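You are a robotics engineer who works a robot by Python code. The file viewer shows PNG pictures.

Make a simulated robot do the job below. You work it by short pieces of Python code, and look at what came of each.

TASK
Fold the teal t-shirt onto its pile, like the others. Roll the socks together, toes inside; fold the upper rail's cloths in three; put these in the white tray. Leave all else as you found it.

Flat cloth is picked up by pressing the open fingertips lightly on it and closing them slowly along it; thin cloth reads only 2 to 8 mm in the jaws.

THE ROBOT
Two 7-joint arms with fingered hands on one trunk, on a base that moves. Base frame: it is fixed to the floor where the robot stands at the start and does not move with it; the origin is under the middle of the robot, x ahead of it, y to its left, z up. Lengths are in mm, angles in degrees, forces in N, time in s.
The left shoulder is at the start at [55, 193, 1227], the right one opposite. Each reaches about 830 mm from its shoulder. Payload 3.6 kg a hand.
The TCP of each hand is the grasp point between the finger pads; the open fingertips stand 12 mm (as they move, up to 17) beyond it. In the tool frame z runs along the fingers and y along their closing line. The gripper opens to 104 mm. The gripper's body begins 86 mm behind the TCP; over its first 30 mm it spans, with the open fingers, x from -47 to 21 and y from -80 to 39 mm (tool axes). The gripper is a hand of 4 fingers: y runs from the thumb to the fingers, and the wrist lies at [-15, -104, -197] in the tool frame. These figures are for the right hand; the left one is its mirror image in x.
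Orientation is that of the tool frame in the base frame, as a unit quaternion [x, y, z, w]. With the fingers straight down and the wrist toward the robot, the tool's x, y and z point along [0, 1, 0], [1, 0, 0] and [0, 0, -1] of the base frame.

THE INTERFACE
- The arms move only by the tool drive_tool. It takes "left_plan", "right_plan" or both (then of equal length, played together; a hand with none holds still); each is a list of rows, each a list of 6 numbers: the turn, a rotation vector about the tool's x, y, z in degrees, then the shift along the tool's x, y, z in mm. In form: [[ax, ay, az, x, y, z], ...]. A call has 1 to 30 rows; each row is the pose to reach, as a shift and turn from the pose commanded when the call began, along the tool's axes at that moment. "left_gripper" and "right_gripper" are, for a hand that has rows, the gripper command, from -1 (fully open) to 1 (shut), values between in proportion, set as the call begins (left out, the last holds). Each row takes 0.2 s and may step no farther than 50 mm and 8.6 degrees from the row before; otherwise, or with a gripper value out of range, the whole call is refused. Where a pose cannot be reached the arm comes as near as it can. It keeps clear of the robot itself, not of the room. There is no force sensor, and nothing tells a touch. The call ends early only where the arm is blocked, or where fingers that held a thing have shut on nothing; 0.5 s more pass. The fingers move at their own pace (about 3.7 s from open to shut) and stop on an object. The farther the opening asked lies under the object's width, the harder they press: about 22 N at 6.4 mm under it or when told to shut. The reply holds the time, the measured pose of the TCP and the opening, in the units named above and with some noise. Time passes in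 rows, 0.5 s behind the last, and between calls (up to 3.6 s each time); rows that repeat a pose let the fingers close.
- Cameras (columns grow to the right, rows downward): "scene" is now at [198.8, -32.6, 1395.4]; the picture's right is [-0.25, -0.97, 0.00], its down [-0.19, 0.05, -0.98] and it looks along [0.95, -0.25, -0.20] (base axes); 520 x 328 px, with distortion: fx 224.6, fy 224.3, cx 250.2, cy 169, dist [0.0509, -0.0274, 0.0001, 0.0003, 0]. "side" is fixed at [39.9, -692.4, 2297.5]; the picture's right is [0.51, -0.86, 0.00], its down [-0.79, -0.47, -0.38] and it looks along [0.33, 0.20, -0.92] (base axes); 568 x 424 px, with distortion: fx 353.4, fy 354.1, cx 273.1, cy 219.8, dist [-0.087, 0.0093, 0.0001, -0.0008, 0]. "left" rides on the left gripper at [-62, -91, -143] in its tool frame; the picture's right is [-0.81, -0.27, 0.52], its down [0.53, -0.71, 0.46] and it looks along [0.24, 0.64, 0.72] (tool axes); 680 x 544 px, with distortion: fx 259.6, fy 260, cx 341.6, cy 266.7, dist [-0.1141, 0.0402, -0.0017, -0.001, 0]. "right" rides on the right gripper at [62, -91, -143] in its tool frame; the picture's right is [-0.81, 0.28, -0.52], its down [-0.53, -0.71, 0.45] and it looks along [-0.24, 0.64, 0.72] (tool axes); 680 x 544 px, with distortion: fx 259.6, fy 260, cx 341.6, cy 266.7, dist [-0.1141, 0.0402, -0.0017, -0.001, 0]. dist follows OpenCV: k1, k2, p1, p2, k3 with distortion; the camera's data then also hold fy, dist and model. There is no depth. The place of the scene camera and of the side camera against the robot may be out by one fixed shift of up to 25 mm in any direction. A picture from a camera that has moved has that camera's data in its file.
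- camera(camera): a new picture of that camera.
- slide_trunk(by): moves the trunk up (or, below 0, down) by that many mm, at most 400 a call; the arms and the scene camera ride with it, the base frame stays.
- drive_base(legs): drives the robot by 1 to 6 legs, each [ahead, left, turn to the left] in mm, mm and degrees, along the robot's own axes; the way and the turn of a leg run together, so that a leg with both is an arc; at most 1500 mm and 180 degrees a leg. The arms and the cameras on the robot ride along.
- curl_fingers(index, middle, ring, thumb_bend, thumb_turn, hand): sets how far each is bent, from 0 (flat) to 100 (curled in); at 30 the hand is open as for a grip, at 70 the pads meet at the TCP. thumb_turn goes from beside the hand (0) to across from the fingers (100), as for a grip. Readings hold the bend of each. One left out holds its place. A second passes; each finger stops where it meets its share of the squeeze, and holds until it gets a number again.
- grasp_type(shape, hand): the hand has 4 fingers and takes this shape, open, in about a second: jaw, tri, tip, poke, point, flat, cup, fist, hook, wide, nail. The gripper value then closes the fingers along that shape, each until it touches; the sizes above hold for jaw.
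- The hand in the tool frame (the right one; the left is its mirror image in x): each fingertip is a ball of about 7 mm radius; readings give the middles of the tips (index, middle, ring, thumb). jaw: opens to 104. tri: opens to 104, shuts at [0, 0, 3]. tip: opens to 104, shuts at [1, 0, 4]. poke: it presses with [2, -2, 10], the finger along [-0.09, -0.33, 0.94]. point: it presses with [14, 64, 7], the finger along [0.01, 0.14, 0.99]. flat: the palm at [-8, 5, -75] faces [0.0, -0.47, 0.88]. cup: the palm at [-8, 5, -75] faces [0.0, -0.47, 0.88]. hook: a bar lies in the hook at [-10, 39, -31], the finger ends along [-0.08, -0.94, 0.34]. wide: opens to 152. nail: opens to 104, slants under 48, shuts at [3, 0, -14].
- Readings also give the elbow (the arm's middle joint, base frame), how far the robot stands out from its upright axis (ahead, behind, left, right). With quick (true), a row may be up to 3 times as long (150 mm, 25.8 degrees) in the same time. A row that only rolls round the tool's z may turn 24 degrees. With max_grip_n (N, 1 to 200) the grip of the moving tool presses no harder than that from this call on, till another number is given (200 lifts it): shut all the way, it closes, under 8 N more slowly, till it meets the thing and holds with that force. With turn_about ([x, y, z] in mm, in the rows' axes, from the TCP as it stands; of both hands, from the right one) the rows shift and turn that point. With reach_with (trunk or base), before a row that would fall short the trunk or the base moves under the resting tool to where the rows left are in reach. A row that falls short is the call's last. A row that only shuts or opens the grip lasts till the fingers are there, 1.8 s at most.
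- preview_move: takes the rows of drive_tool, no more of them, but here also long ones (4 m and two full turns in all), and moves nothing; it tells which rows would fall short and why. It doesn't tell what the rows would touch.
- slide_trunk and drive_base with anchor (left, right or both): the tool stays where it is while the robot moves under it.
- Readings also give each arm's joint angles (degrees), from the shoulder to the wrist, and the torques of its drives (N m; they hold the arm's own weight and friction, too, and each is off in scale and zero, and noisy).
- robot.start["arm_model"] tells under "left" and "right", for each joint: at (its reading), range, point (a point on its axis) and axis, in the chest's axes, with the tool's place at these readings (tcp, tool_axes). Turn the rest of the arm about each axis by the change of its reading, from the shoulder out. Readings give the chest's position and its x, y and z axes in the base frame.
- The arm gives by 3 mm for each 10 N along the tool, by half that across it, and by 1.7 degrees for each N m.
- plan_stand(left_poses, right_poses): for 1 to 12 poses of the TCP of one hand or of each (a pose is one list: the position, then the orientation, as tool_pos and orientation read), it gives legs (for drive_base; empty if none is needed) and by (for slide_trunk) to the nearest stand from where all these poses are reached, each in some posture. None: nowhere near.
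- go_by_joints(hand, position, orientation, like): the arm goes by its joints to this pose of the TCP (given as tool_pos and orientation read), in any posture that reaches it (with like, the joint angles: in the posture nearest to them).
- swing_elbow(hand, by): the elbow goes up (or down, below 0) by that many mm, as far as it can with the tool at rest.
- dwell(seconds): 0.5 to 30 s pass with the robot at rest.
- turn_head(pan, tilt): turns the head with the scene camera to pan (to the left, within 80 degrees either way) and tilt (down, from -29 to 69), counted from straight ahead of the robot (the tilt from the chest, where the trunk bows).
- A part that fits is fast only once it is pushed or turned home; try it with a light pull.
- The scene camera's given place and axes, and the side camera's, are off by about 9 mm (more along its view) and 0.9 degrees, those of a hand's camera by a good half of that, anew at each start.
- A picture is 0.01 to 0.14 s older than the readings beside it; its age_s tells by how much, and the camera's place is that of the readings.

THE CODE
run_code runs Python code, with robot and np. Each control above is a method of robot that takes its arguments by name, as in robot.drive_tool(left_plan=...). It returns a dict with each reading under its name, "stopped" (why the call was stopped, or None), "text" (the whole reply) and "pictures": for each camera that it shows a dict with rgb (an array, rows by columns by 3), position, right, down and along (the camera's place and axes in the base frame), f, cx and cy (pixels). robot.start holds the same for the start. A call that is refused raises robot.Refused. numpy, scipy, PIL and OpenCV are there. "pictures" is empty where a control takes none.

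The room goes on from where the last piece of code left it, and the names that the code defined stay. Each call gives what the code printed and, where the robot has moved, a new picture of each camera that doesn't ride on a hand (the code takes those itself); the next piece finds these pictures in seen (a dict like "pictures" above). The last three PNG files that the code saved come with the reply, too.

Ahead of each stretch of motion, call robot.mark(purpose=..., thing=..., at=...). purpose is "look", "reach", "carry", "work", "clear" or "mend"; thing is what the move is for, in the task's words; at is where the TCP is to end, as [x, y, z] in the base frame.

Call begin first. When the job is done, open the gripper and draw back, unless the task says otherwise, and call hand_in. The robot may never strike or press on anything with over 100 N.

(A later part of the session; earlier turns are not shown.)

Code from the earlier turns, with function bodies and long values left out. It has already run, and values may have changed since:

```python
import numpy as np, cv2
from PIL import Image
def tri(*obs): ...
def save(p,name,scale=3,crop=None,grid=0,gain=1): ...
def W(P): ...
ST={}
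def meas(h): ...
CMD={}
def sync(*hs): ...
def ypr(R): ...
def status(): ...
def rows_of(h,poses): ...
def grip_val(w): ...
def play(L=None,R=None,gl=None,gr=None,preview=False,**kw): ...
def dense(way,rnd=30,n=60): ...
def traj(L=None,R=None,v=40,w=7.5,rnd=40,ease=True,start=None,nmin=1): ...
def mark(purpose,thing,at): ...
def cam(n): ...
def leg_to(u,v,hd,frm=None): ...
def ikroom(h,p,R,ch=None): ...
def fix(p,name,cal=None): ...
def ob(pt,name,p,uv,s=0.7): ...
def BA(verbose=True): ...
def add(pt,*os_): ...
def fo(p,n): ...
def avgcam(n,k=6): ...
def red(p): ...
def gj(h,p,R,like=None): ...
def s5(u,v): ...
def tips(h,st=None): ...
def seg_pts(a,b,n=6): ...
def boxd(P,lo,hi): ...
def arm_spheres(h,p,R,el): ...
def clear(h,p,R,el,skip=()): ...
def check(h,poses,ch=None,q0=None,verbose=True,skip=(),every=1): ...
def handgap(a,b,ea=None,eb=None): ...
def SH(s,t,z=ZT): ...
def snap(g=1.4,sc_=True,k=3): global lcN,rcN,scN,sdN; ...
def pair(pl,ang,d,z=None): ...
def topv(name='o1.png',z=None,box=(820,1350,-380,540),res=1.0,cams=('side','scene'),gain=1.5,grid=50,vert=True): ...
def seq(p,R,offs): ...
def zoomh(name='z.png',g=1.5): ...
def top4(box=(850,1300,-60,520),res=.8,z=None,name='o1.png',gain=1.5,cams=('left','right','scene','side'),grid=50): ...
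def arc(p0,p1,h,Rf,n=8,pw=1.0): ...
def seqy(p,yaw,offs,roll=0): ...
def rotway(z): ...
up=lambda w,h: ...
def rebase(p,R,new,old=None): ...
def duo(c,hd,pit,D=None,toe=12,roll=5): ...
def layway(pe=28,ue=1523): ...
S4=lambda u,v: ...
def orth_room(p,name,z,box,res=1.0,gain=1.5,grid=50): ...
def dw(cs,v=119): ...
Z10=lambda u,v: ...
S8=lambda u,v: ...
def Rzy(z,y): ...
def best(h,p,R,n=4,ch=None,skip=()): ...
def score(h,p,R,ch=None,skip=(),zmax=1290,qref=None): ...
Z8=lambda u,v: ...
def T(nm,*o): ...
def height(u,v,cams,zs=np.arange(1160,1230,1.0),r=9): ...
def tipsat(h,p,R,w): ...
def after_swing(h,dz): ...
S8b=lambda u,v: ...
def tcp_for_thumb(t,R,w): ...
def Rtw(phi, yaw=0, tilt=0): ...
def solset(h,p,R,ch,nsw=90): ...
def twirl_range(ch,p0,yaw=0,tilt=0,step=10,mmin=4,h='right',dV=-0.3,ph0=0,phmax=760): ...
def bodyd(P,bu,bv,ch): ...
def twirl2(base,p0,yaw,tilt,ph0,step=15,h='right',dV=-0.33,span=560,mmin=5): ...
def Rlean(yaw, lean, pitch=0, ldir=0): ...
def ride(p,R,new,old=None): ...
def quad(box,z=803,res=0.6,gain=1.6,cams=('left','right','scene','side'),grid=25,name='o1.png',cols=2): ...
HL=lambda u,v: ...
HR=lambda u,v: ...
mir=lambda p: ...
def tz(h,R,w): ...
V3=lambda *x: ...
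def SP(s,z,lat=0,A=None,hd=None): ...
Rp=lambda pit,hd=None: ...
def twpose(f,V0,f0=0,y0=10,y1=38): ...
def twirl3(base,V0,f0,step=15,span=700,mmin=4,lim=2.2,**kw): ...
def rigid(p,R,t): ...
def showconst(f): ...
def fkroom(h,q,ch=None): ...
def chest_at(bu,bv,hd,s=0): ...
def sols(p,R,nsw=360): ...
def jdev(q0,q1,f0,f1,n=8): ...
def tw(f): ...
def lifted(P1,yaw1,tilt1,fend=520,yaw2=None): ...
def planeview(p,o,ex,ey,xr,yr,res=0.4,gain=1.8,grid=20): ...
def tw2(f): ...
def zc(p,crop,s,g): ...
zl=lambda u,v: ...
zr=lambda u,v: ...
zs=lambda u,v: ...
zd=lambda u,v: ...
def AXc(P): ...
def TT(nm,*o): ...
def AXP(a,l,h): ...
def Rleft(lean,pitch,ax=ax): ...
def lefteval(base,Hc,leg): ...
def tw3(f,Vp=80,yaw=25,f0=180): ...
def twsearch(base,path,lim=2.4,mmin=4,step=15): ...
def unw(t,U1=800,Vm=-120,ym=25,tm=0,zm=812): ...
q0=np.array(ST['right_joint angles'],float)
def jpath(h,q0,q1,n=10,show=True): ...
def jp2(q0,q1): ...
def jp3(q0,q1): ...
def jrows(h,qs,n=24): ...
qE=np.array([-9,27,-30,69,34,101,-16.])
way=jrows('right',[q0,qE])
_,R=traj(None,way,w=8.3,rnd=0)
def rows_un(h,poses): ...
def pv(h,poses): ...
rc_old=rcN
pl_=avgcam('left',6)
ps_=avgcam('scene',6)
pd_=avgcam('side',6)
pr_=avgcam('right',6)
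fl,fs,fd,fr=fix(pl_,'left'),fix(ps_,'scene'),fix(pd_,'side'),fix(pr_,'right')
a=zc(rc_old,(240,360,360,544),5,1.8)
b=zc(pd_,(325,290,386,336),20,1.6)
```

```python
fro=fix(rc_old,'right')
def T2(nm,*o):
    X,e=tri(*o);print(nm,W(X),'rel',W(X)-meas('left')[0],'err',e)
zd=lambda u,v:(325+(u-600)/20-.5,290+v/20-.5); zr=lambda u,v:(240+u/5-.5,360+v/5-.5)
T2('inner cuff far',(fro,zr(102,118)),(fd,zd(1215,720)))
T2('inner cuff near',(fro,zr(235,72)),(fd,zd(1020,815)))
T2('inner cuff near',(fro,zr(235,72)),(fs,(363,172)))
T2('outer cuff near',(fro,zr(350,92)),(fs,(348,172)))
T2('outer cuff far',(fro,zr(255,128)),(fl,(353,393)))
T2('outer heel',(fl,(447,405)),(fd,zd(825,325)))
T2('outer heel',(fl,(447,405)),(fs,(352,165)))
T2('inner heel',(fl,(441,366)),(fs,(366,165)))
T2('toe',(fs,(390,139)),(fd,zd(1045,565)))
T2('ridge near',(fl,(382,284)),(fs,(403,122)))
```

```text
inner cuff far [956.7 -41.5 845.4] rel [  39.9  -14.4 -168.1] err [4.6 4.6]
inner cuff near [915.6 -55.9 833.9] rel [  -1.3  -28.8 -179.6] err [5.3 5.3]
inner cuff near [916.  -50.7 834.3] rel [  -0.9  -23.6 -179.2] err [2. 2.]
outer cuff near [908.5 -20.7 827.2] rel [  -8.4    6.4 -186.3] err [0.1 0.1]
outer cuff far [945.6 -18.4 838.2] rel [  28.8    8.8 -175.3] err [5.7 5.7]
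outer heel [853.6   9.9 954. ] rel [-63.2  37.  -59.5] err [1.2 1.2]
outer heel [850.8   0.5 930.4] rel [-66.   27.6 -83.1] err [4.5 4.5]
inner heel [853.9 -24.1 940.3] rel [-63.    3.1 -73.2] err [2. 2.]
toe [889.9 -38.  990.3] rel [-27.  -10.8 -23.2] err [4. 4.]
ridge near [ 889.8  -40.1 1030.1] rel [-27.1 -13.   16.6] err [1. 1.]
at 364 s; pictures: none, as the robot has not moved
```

```python
def Rl2(yaw,lean,pitch):
    a=np.radians(yaw+90);return Rleft(lean,pitch,V3(np.cos(a),np.sin(a),0))
way=[(V3(919,-42,997),Rl2(-67,18,4)),(V3(916,-18,972),Rl2(-68,18,4)),(V3(900,92,866),Rl2(-76,12,-3))]
L,_=traj(way,None,v=[14,12,16],rnd=10);w,els=check('left',L,every=4);print(w,pv('left',L))
mark('work','socks',way[-1][0])
play(L);status();snap();quad((790,1030,-120,180),z=803,res=0.5)
```

```text
l 0 [ 917.  -31. 1010.] [-66.   4. -18.] d 561 q [105.  -9. -85.  54. 117. -63. -32.] el [ 696.  261. 1189.] m 14 clr 127 low 5
l 4 [916. -16. 970.] [-67.   4. -18.] d 562 q [102.  -8. -88.  54. 118. -61. -36.] el [ 692.  268. 1171.] m 15 clr 120 low 5
l 8 [909.  29. 926.] [-71.   1. -15.] d 562 q [100.  -4. -92.  54. 118. -62. -45.] el [ 685.  286. 1159.] m 19 clr 102 low 5
l 12 [902.  75. 882.] [-75.  -2. -13.] d 566 q [ 97.  -2. -96.  52. 118. -63. -54.] el [ 677.  299. 1145.] m 21 clr 89 low 5
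[np.float64(12.372151428777812), np.float64(85.23863832027183)] ok
t 368.1 stopped: None base [424.1   9.5  25.2] chest [ 455.2   24.  1235. ] pitch 22.5 trunk [-456.0, 81.0] out [600.0, 260.0, 260.0, 320.0]
  left [898.8  91.2 865. ] [-76.3  -3.4 -12.5] w 0.0 elbow [ 670.   300.8 1124. ] q [93.0, -0.8, -89.0, 50.5, 109.3, -66.9, -55.0] cmd-meas [1.2 0.8 1. ]
  right [ 729.4 -119.9  809.4] [-17.2  89.7  42.3] w 56.8 elbow [ 438.5 -268.   965. ] q [-14.0, 12.5, -5.5, 69.2, 13.7, 94.7, -0.5] cmd-meas [ 0.6 -0.1  0.6]
at 368 s; pictures: scene, side, h.png, scene.png, o1.png
```

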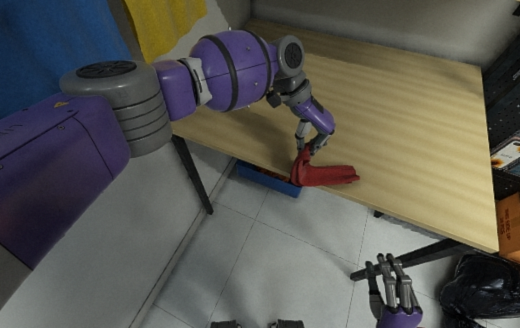

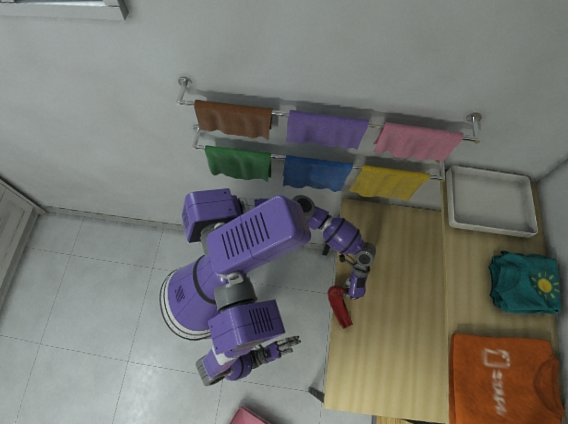

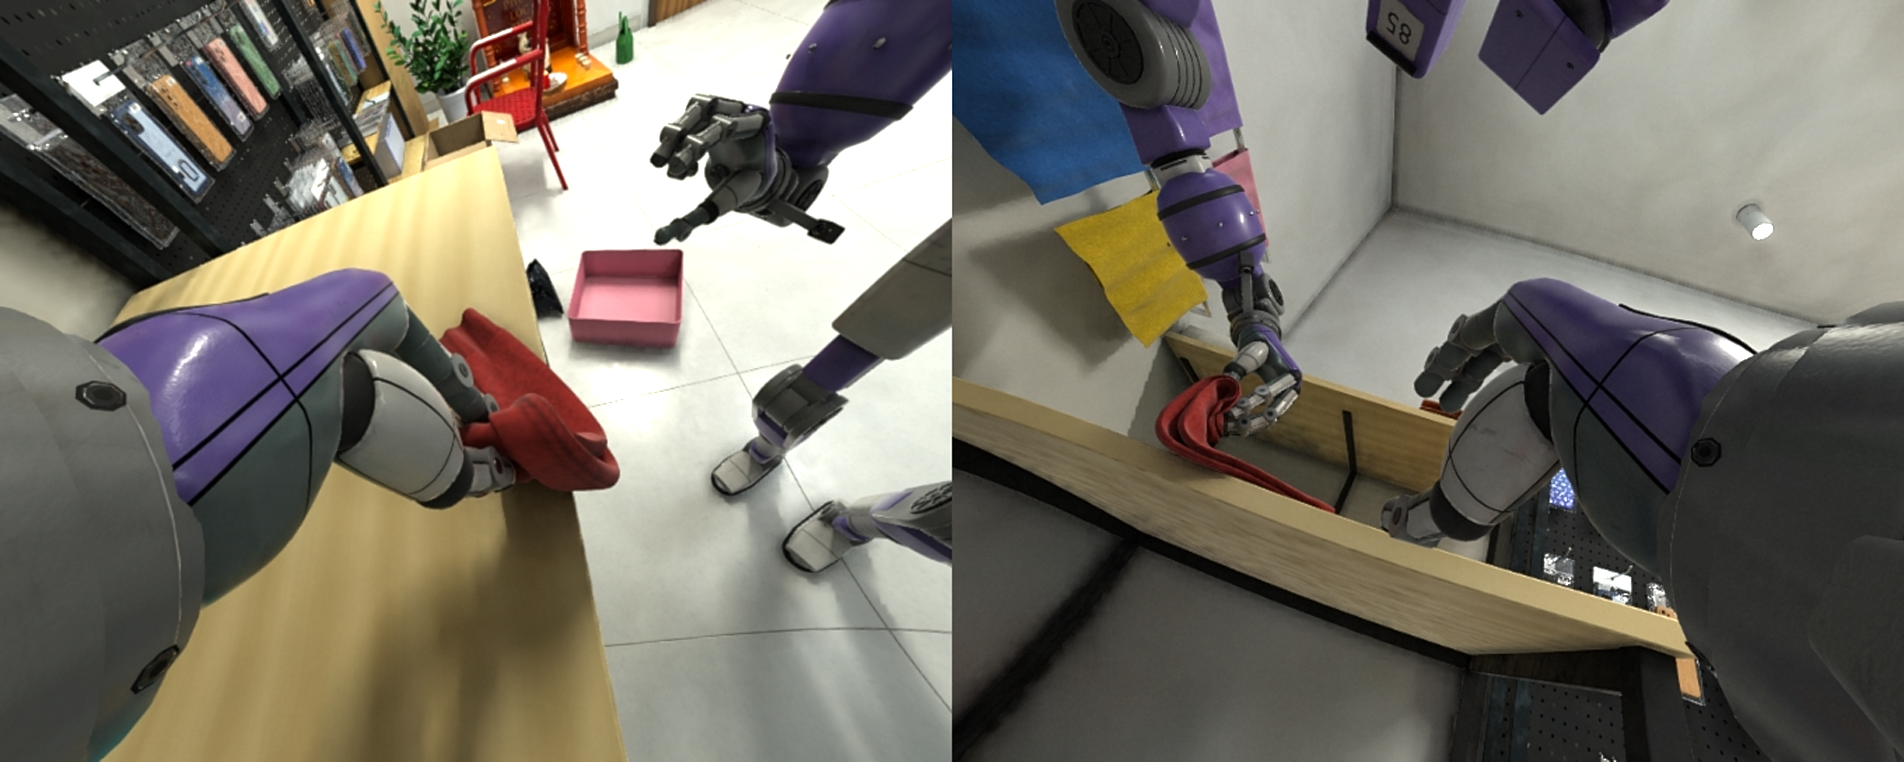

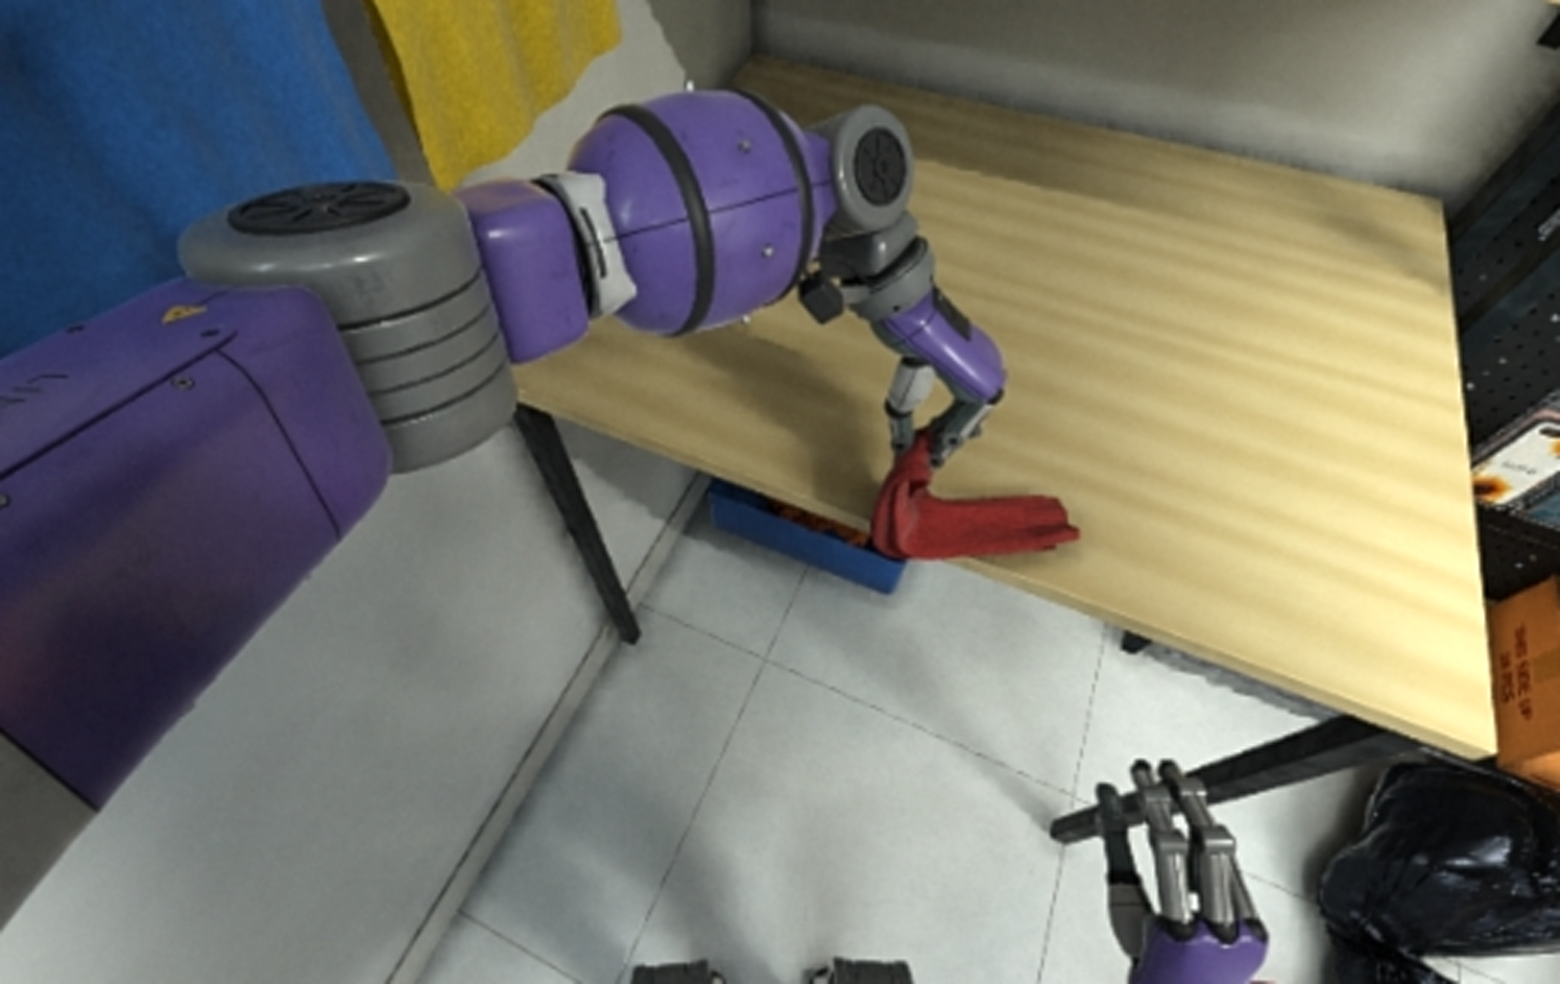

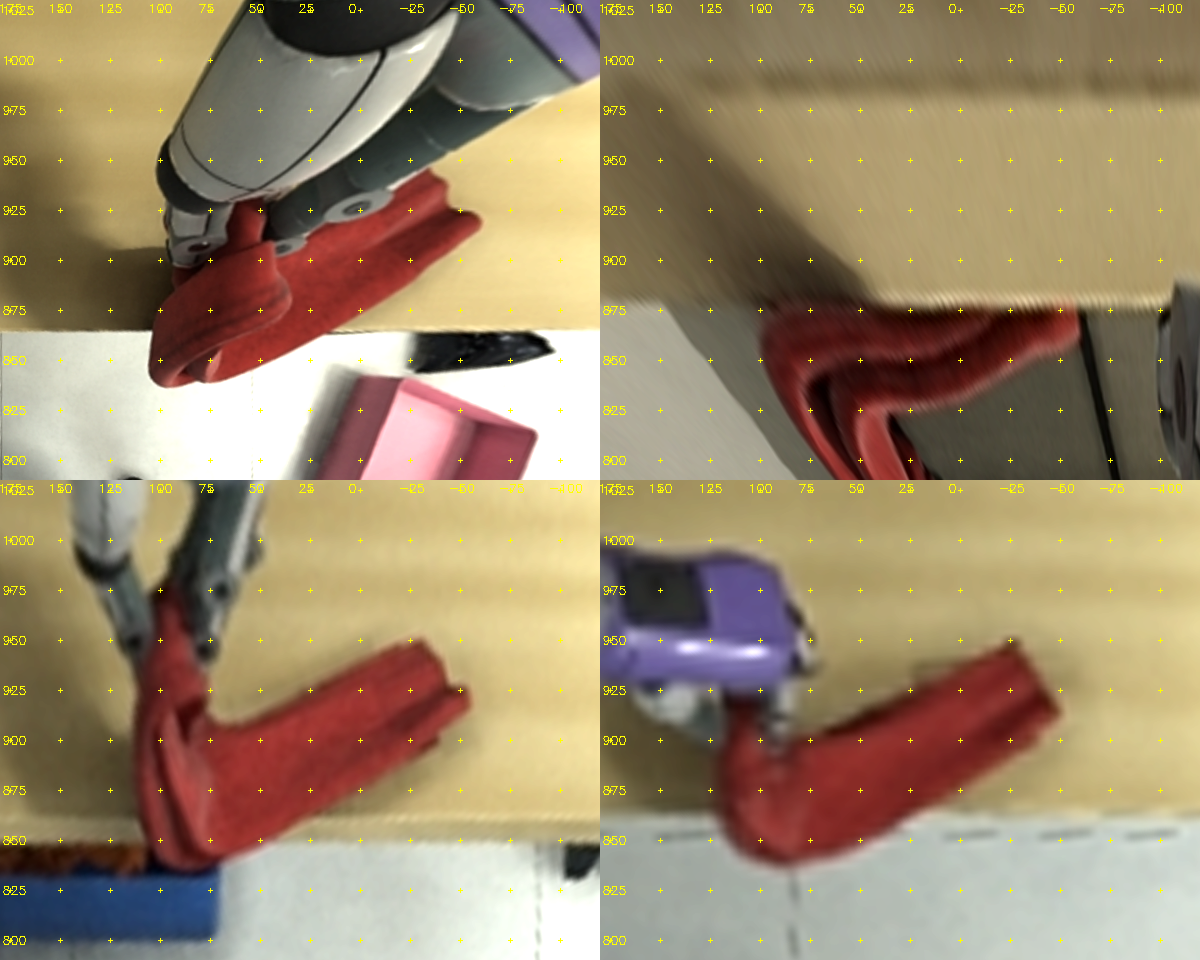

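```python
fr=fix(avgcam('right',8),'right')
Image.fromarray(planeview(fr,V3(872,0,0),[0,-1,0],[0,0,1],(-150,60),(780,910),res=0.17,gain=2.4,grid=10)).save('z.png')
print(W(fr['position']))
```

```text
[ 572.5 -126.4  721.8]
at 368 s; pictures: z.png
```

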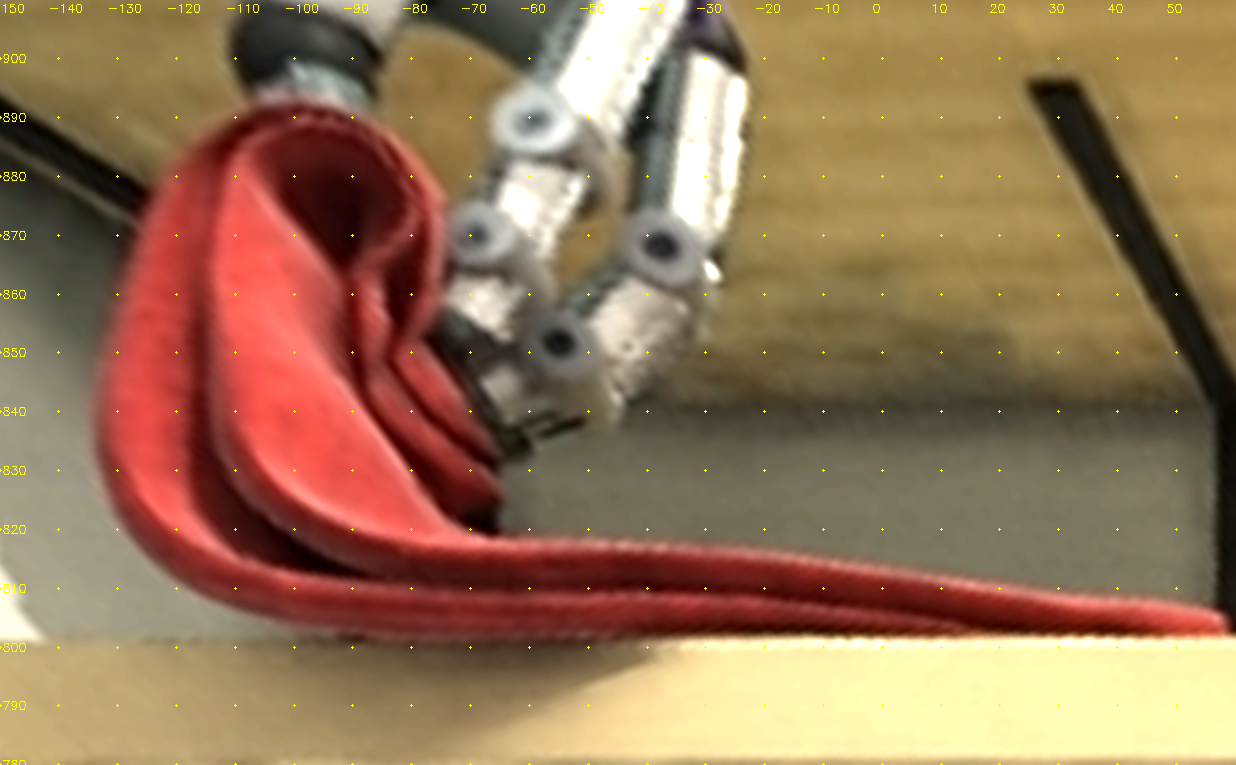

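```python
way=[(V3(896,84,852),Rl2(-84,8,-28)),(V3(889,71,831),Rl2(-89,4,-39))]
L,_=traj(way,None,v=8,w=6,rnd=8);w,els=check('left',L,every=3);t=pv('left',L);print(w,t)
if t=='ok':
    play(L);status();snap();quad((790,1030,-120,180),z=815,res=0.5)
    fr=fix(avgcam('right',8),'right')
    Image.fromarray(planeview(fr,V3(865,0,0),[0,-1,0],[0,0,1],(-150,60),(780,910),res=0.17,gain=2.4,grid=10)).save('z.png')
```

```text
l 0 [900.  91. 865.] [-78.  -6. -11.] d 568 q [ 94.  -2. -92.  50. 110. -67. -55.] el [ 675.  295. 1131.] m 21 clr 93 low 5
l 3 [897.  86. 856.] [-85. -21.  -9.] d 579 q [ 98. -12. -99.  43. 102. -73. -53.] el [ 691.  242. 1147.] m 11 clr 83 table 4
l 6 [892.  77. 841.] [-90. -34.  -7.] d 585 q [ 93. -20. -95.  39.  83. -80. -52.] el [ 688.  197. 1131.] m 3 clr 60 table 4
left 8 [889.  71. 831.] [-92.2 -38.9  -5.1] NO IK d 587
[-1, np.float64(50.721870287184174)] ok
t 370.4 stopped: None base [424.1   9.5  25.2] chest [ 455.4   24.2 1234. ] pitch 22.6 trunk [-456.0, 81.0] out [510.0, 260.0, 260.0, 320.0]
  left [887.9  70.5 830.7] [-92.3 -38.9  -5.9] w 0.0 elbow [ 682.9  176.1 1118. ] q [89.5, -23.7, -91.7, 36.5, 72.3, -82.7, -51.5] cmd-meas [1.1 0.5 0.3]
  right [ 729.5 -119.8  809.6] [-17.2  89.7  42.3] w 56.8 elbow [ 438.2 -268.9  964. ] q [-14.1, 12.6, -5.4, 69.6, 13.7, 94.6, -0.6] cmd-meas [ 0.5 -0.2  0.4]
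at 371 s; pictures: scene, side, scene.png, o1.png, z.png
```

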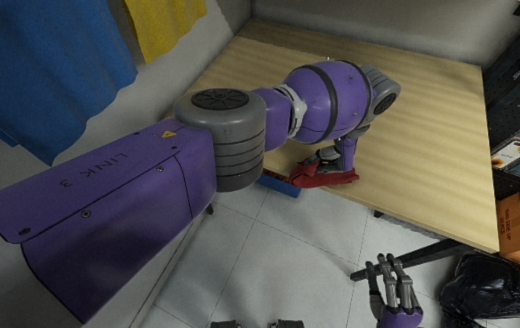

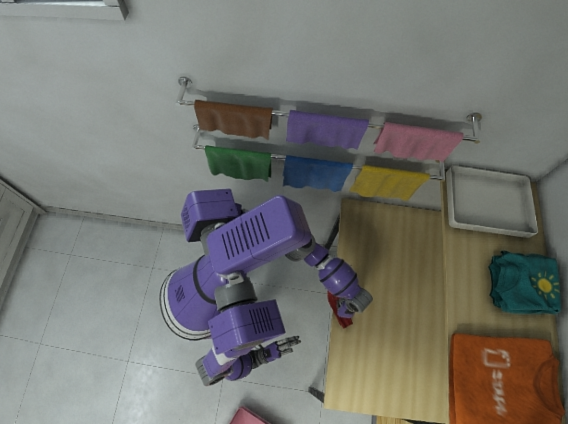

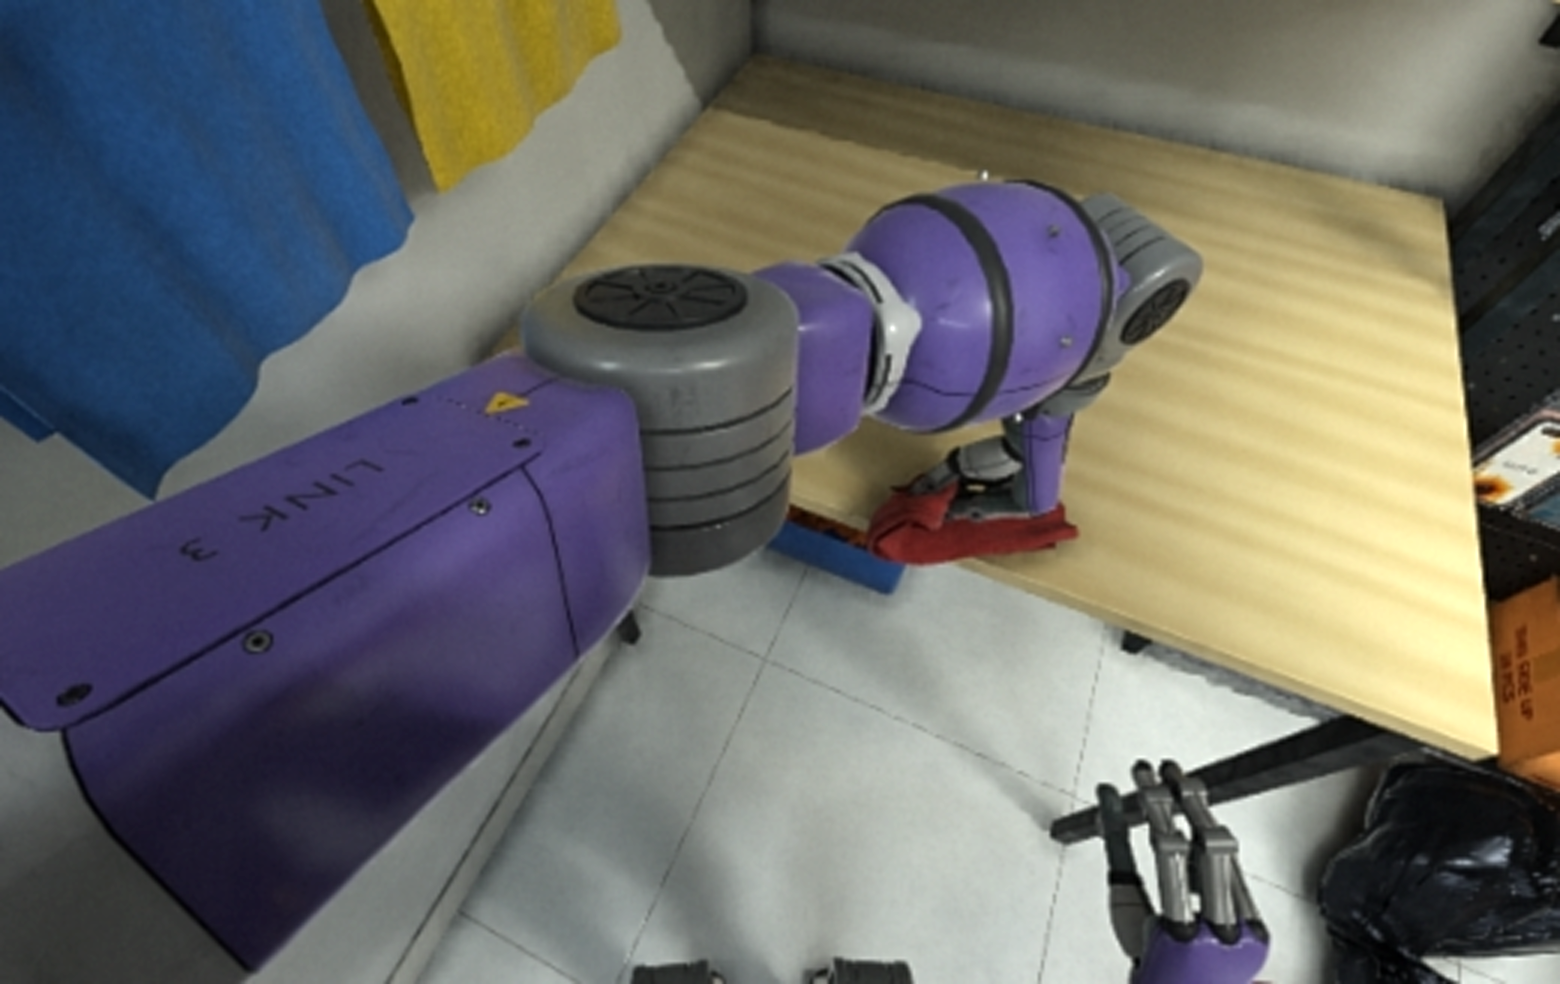

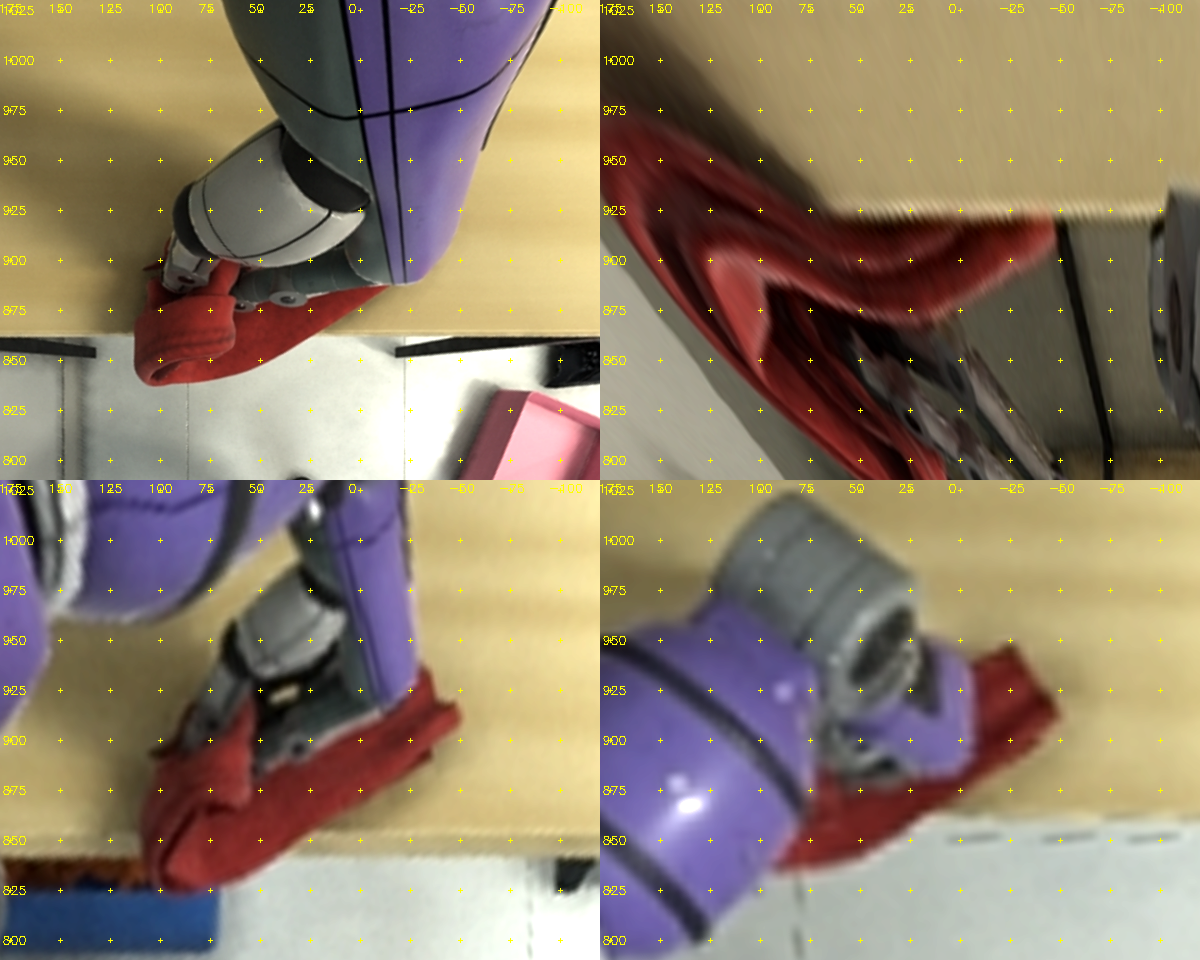

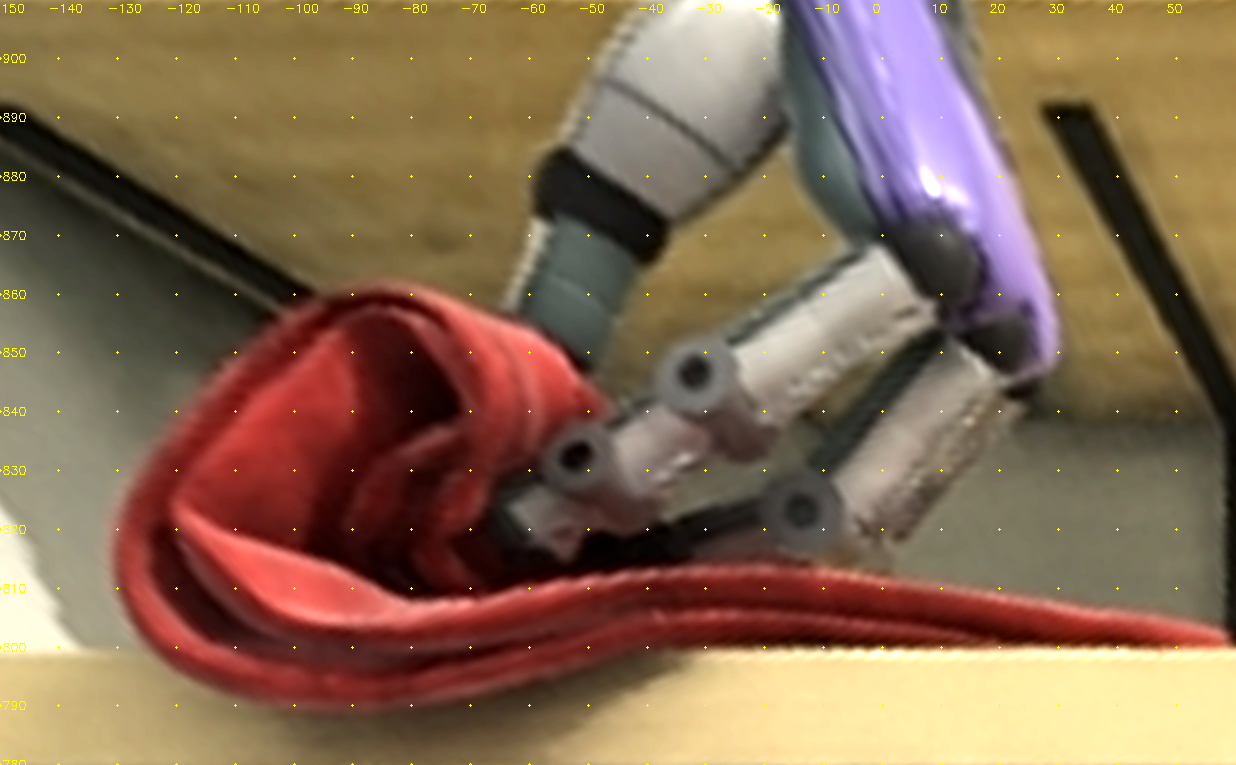

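```python
PIN=V3(849,85,823);RP=Rtw(180,24)
pl,Rl=CMD['left'];pl2=pl+[-9,1,0]
Lw=[(pl2,Rl),(pl2,Rl)]
Rw=[(PIN-62*RP[:,2],RP),(PIN,RP)]
L,R=traj(Lw,Rw,v=[36,14],rnd=25);print(len(R),pv('right',R),pv('left',L))
mark('reach','socks',PIN)
play(L,R,gr=grip_val(86));status();snap()
print([ (meas('right')[0]+meas('right')[1]@np.array(t)).round() for t in ST['right_fingertips']],[ (meas('left')[0]+meas('left')[1]@np.array(t)).round() for t in ST['left_fingertips']])
Image.fromarray(np.hstack([zc(lcN,(310,250,510,450),4.5,1.8),zc(rcN,(240,220,440,420),4.5,2.2)])).save('z.png')
```

```text
11 ok ok
t 373.1 stopped: None base [424.1   9.5  25.2] chest [ 455.4   24.1 1234.4] pitch 22.5 trunk [-456.0, 81.0] out [500.0, 260.0, 260.0, 280.0]
  left [878.6  71.1 830. ] [-92.4 -38.9  -5.9] w 0.0 elbow [ 682.3  190.4 1114. ] q [89.2, -20.8, -92.2, 42.7, 72.0, -83.3, -48.1] cmd-meas [1.4 0.9 1. ]
  right [849.4  84.8 821.6] [-116.    89.8  139.8] w 86.0 elbow [ 537.6 -168.5  915. ] q [12.9, 5.2, -24.4, 63.4, 21.8, 78.3, -20.5] cmd-meas [-0.4  0.2  1.4]
[array([850.,  94., 872.]), array([856.,  78., 873.]), array([809.,  40., 815.]), array([852.,  85., 771.])] [array([871.,  71., 824.]), array([890.,  73., 826.]), array([906.,  72., 828.]), array([879.,  84., 835.])]
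at 373 s; pictures: scene, side, h.png, scene.png, z.png
```

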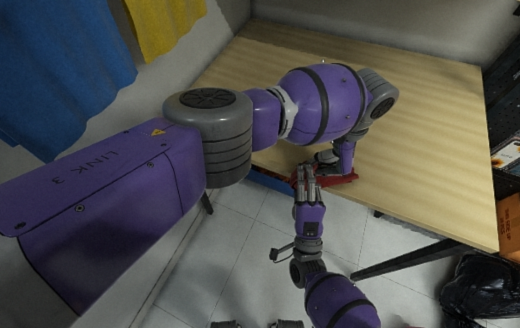

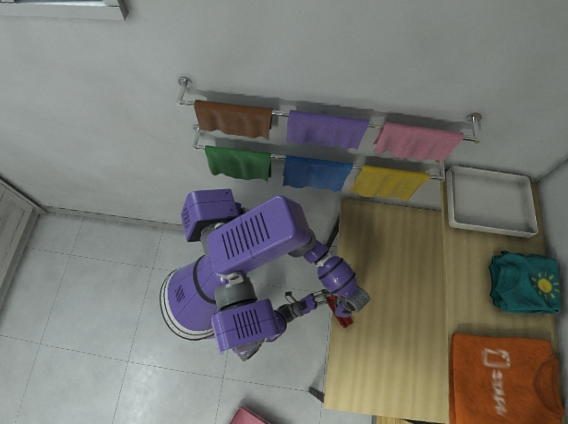

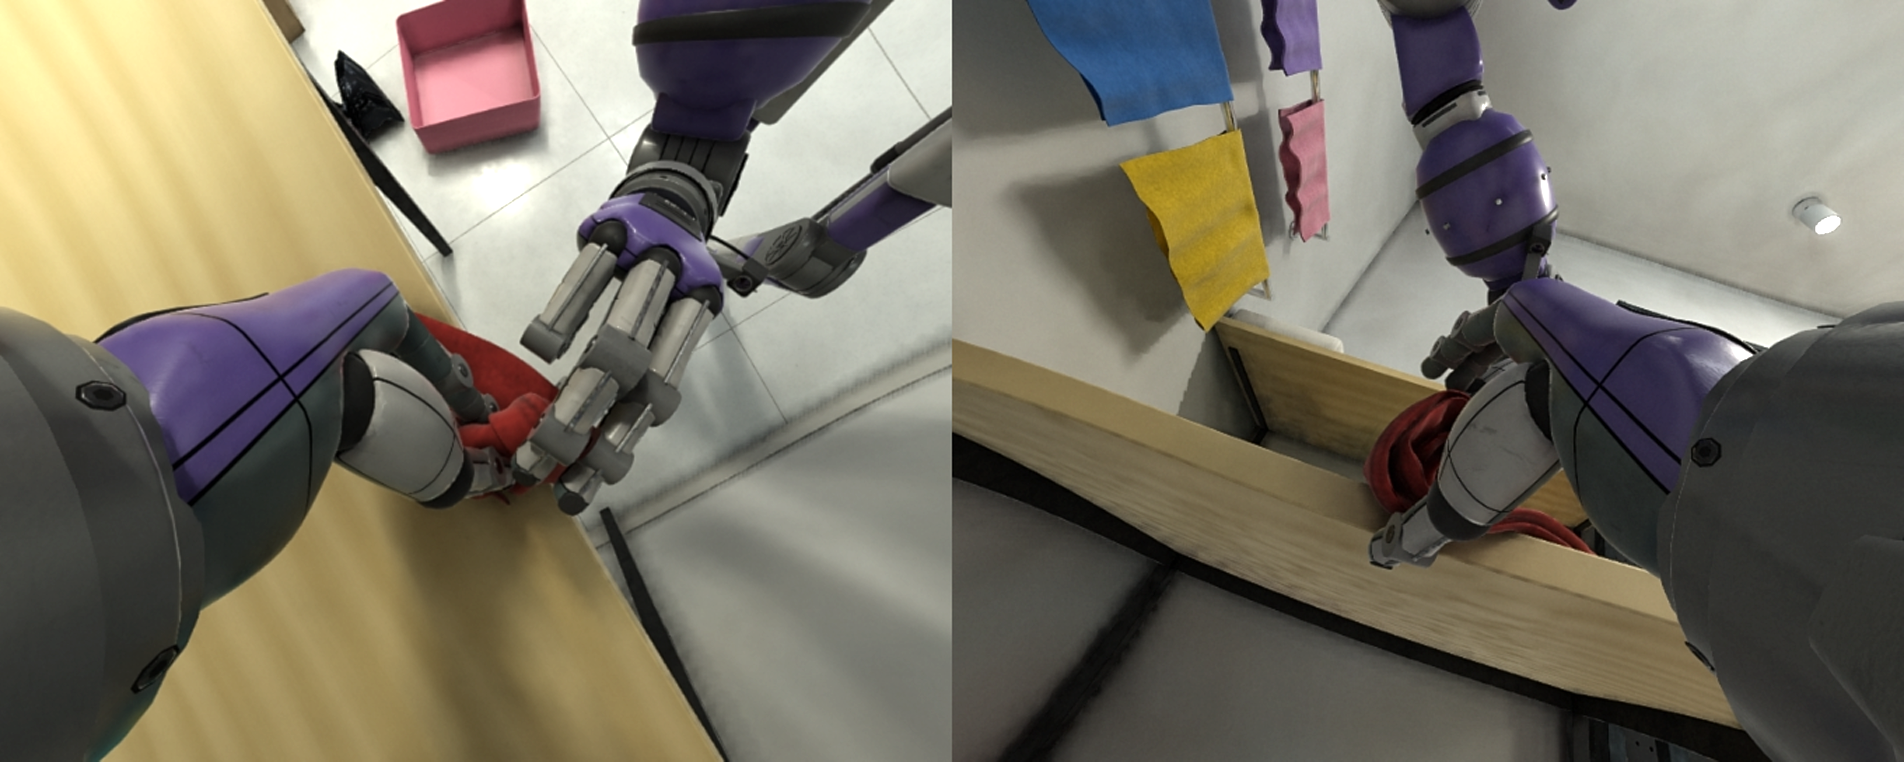

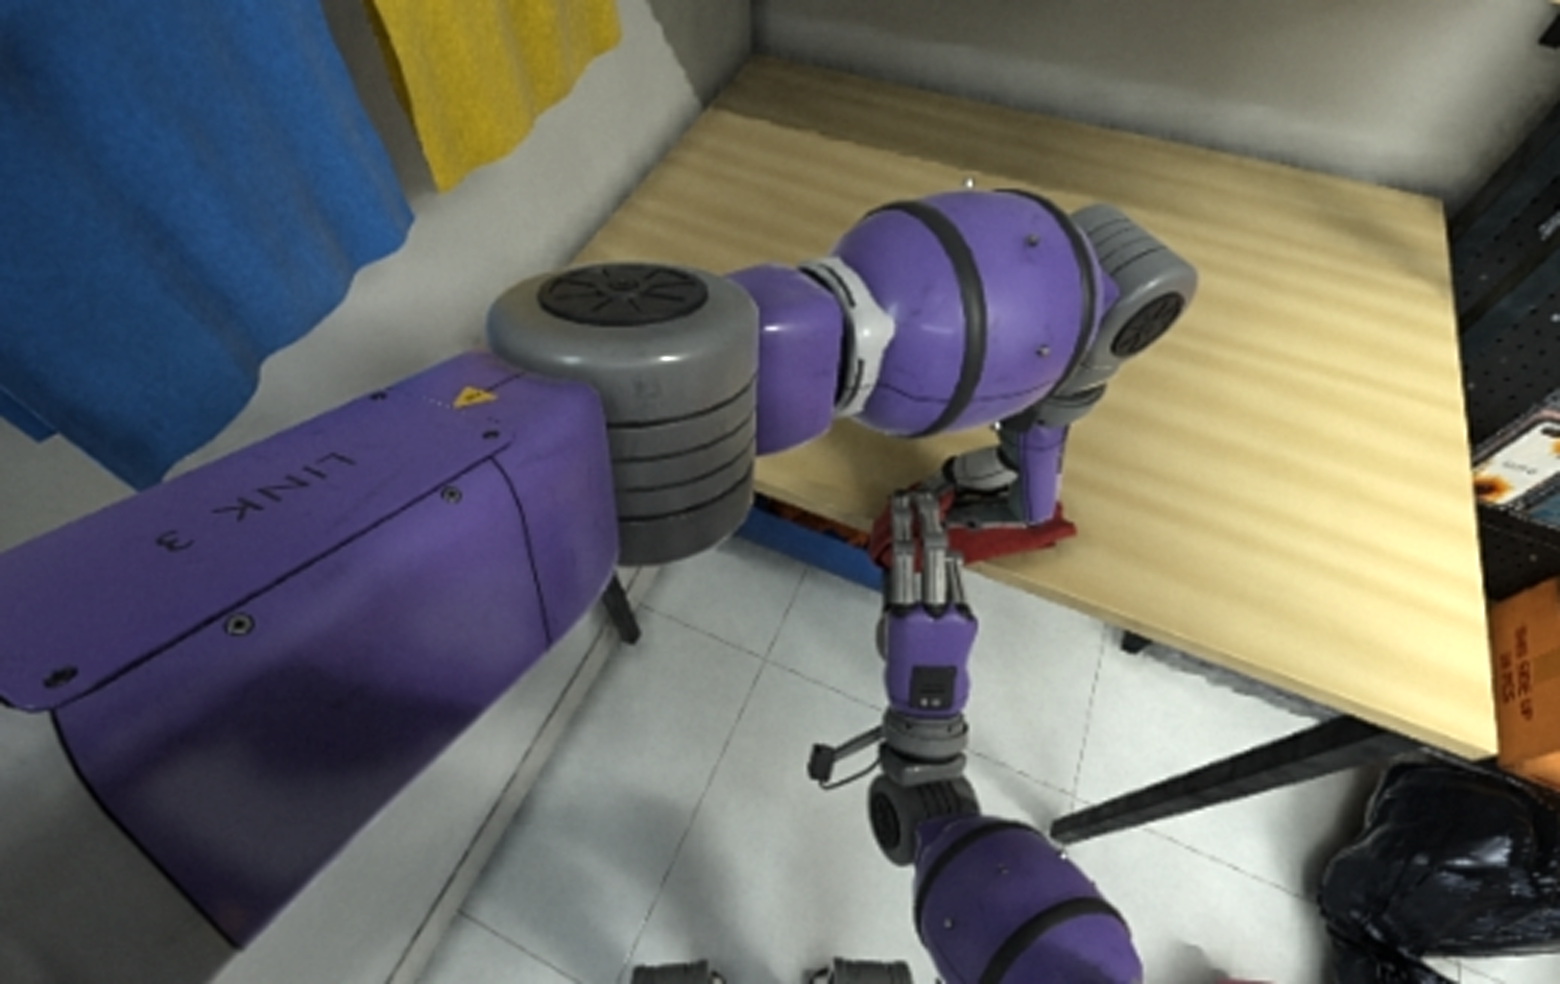

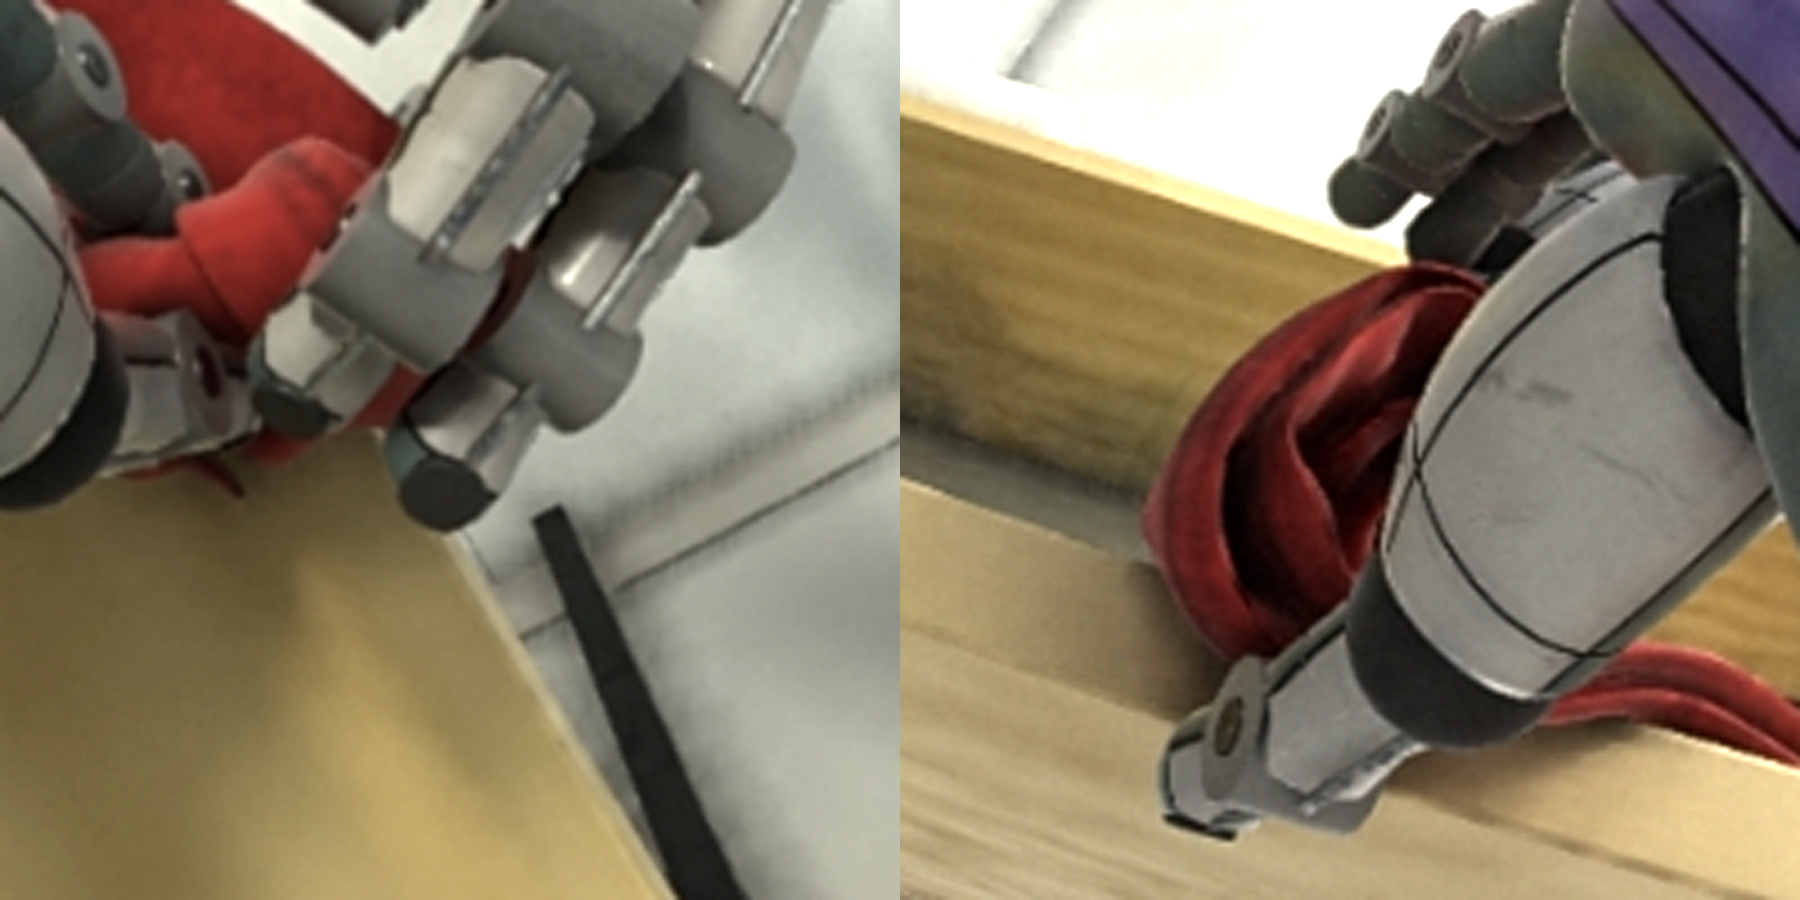

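```python
P2=V3(849,84.5,817)
play(None,[(PIN+(P2-PIN)*t,RP) for t in np.linspace(0,1,11)[1:]]+[(P2,RP)]*4,gr=1,max_grip_n=12)
status();snap();print(ST['right_fingertips'],ST['left_fingertips'])
Image.fromarray(np.hstack([zc(lcN,(310,250,510,450),4.5,1.8),zc(rcN,(240,220,440,420),4.5,2.2)])).save('z.png')
```

```text
t 379.3 stopped: None base [424.1   9.5  25.2] chest [ 455.3   24.2 1234.4] pitch 22.5 trunk [-456.0, 81.0] out [500.0, 260.0, 260.0, 280.0]
  left [878.9  71.1 829.5] [-92.2 -38.8  -5.8] w 0.0 elbow [ 682.3  190.4 1114. ] q [89.2, -20.8, -92.2, 42.7, 71.9, -83.1, -48.1] cmd-meas [1.1 0.9 1.5]
code189:3: UserWarning: Gimbal lock detected. Setting third angle to zero since it is not possible to uniquely determine all angles.
  status();snap();print(ST['right_fingertips'],ST['left_fingertips'])
  right [848.4  84.7 817.3] [24. 90.  0.] w 3.4 elbow [ 539.3 -167.1  915. ] q [13.3, 5.1, -24.5, 62.1, 21.6, 79.0, -20.2] cmd-meas [ 0.6 -0.2 -0.3]
[[8.4, 5.3, 5.3], [-9.0, 16.0, 4.1], [-24.9, -4.0, -66.7], [-1.7, -9.2, 3.0]] [[-6.1, 5.7, 5.0], [12.1, 0.8, 3.9], [27.6, -0.4, 0.5], [-1.1, -12.0, 3.3]]
at 384 s; pictures: scene, side, h.png, scene.png, z.png
```

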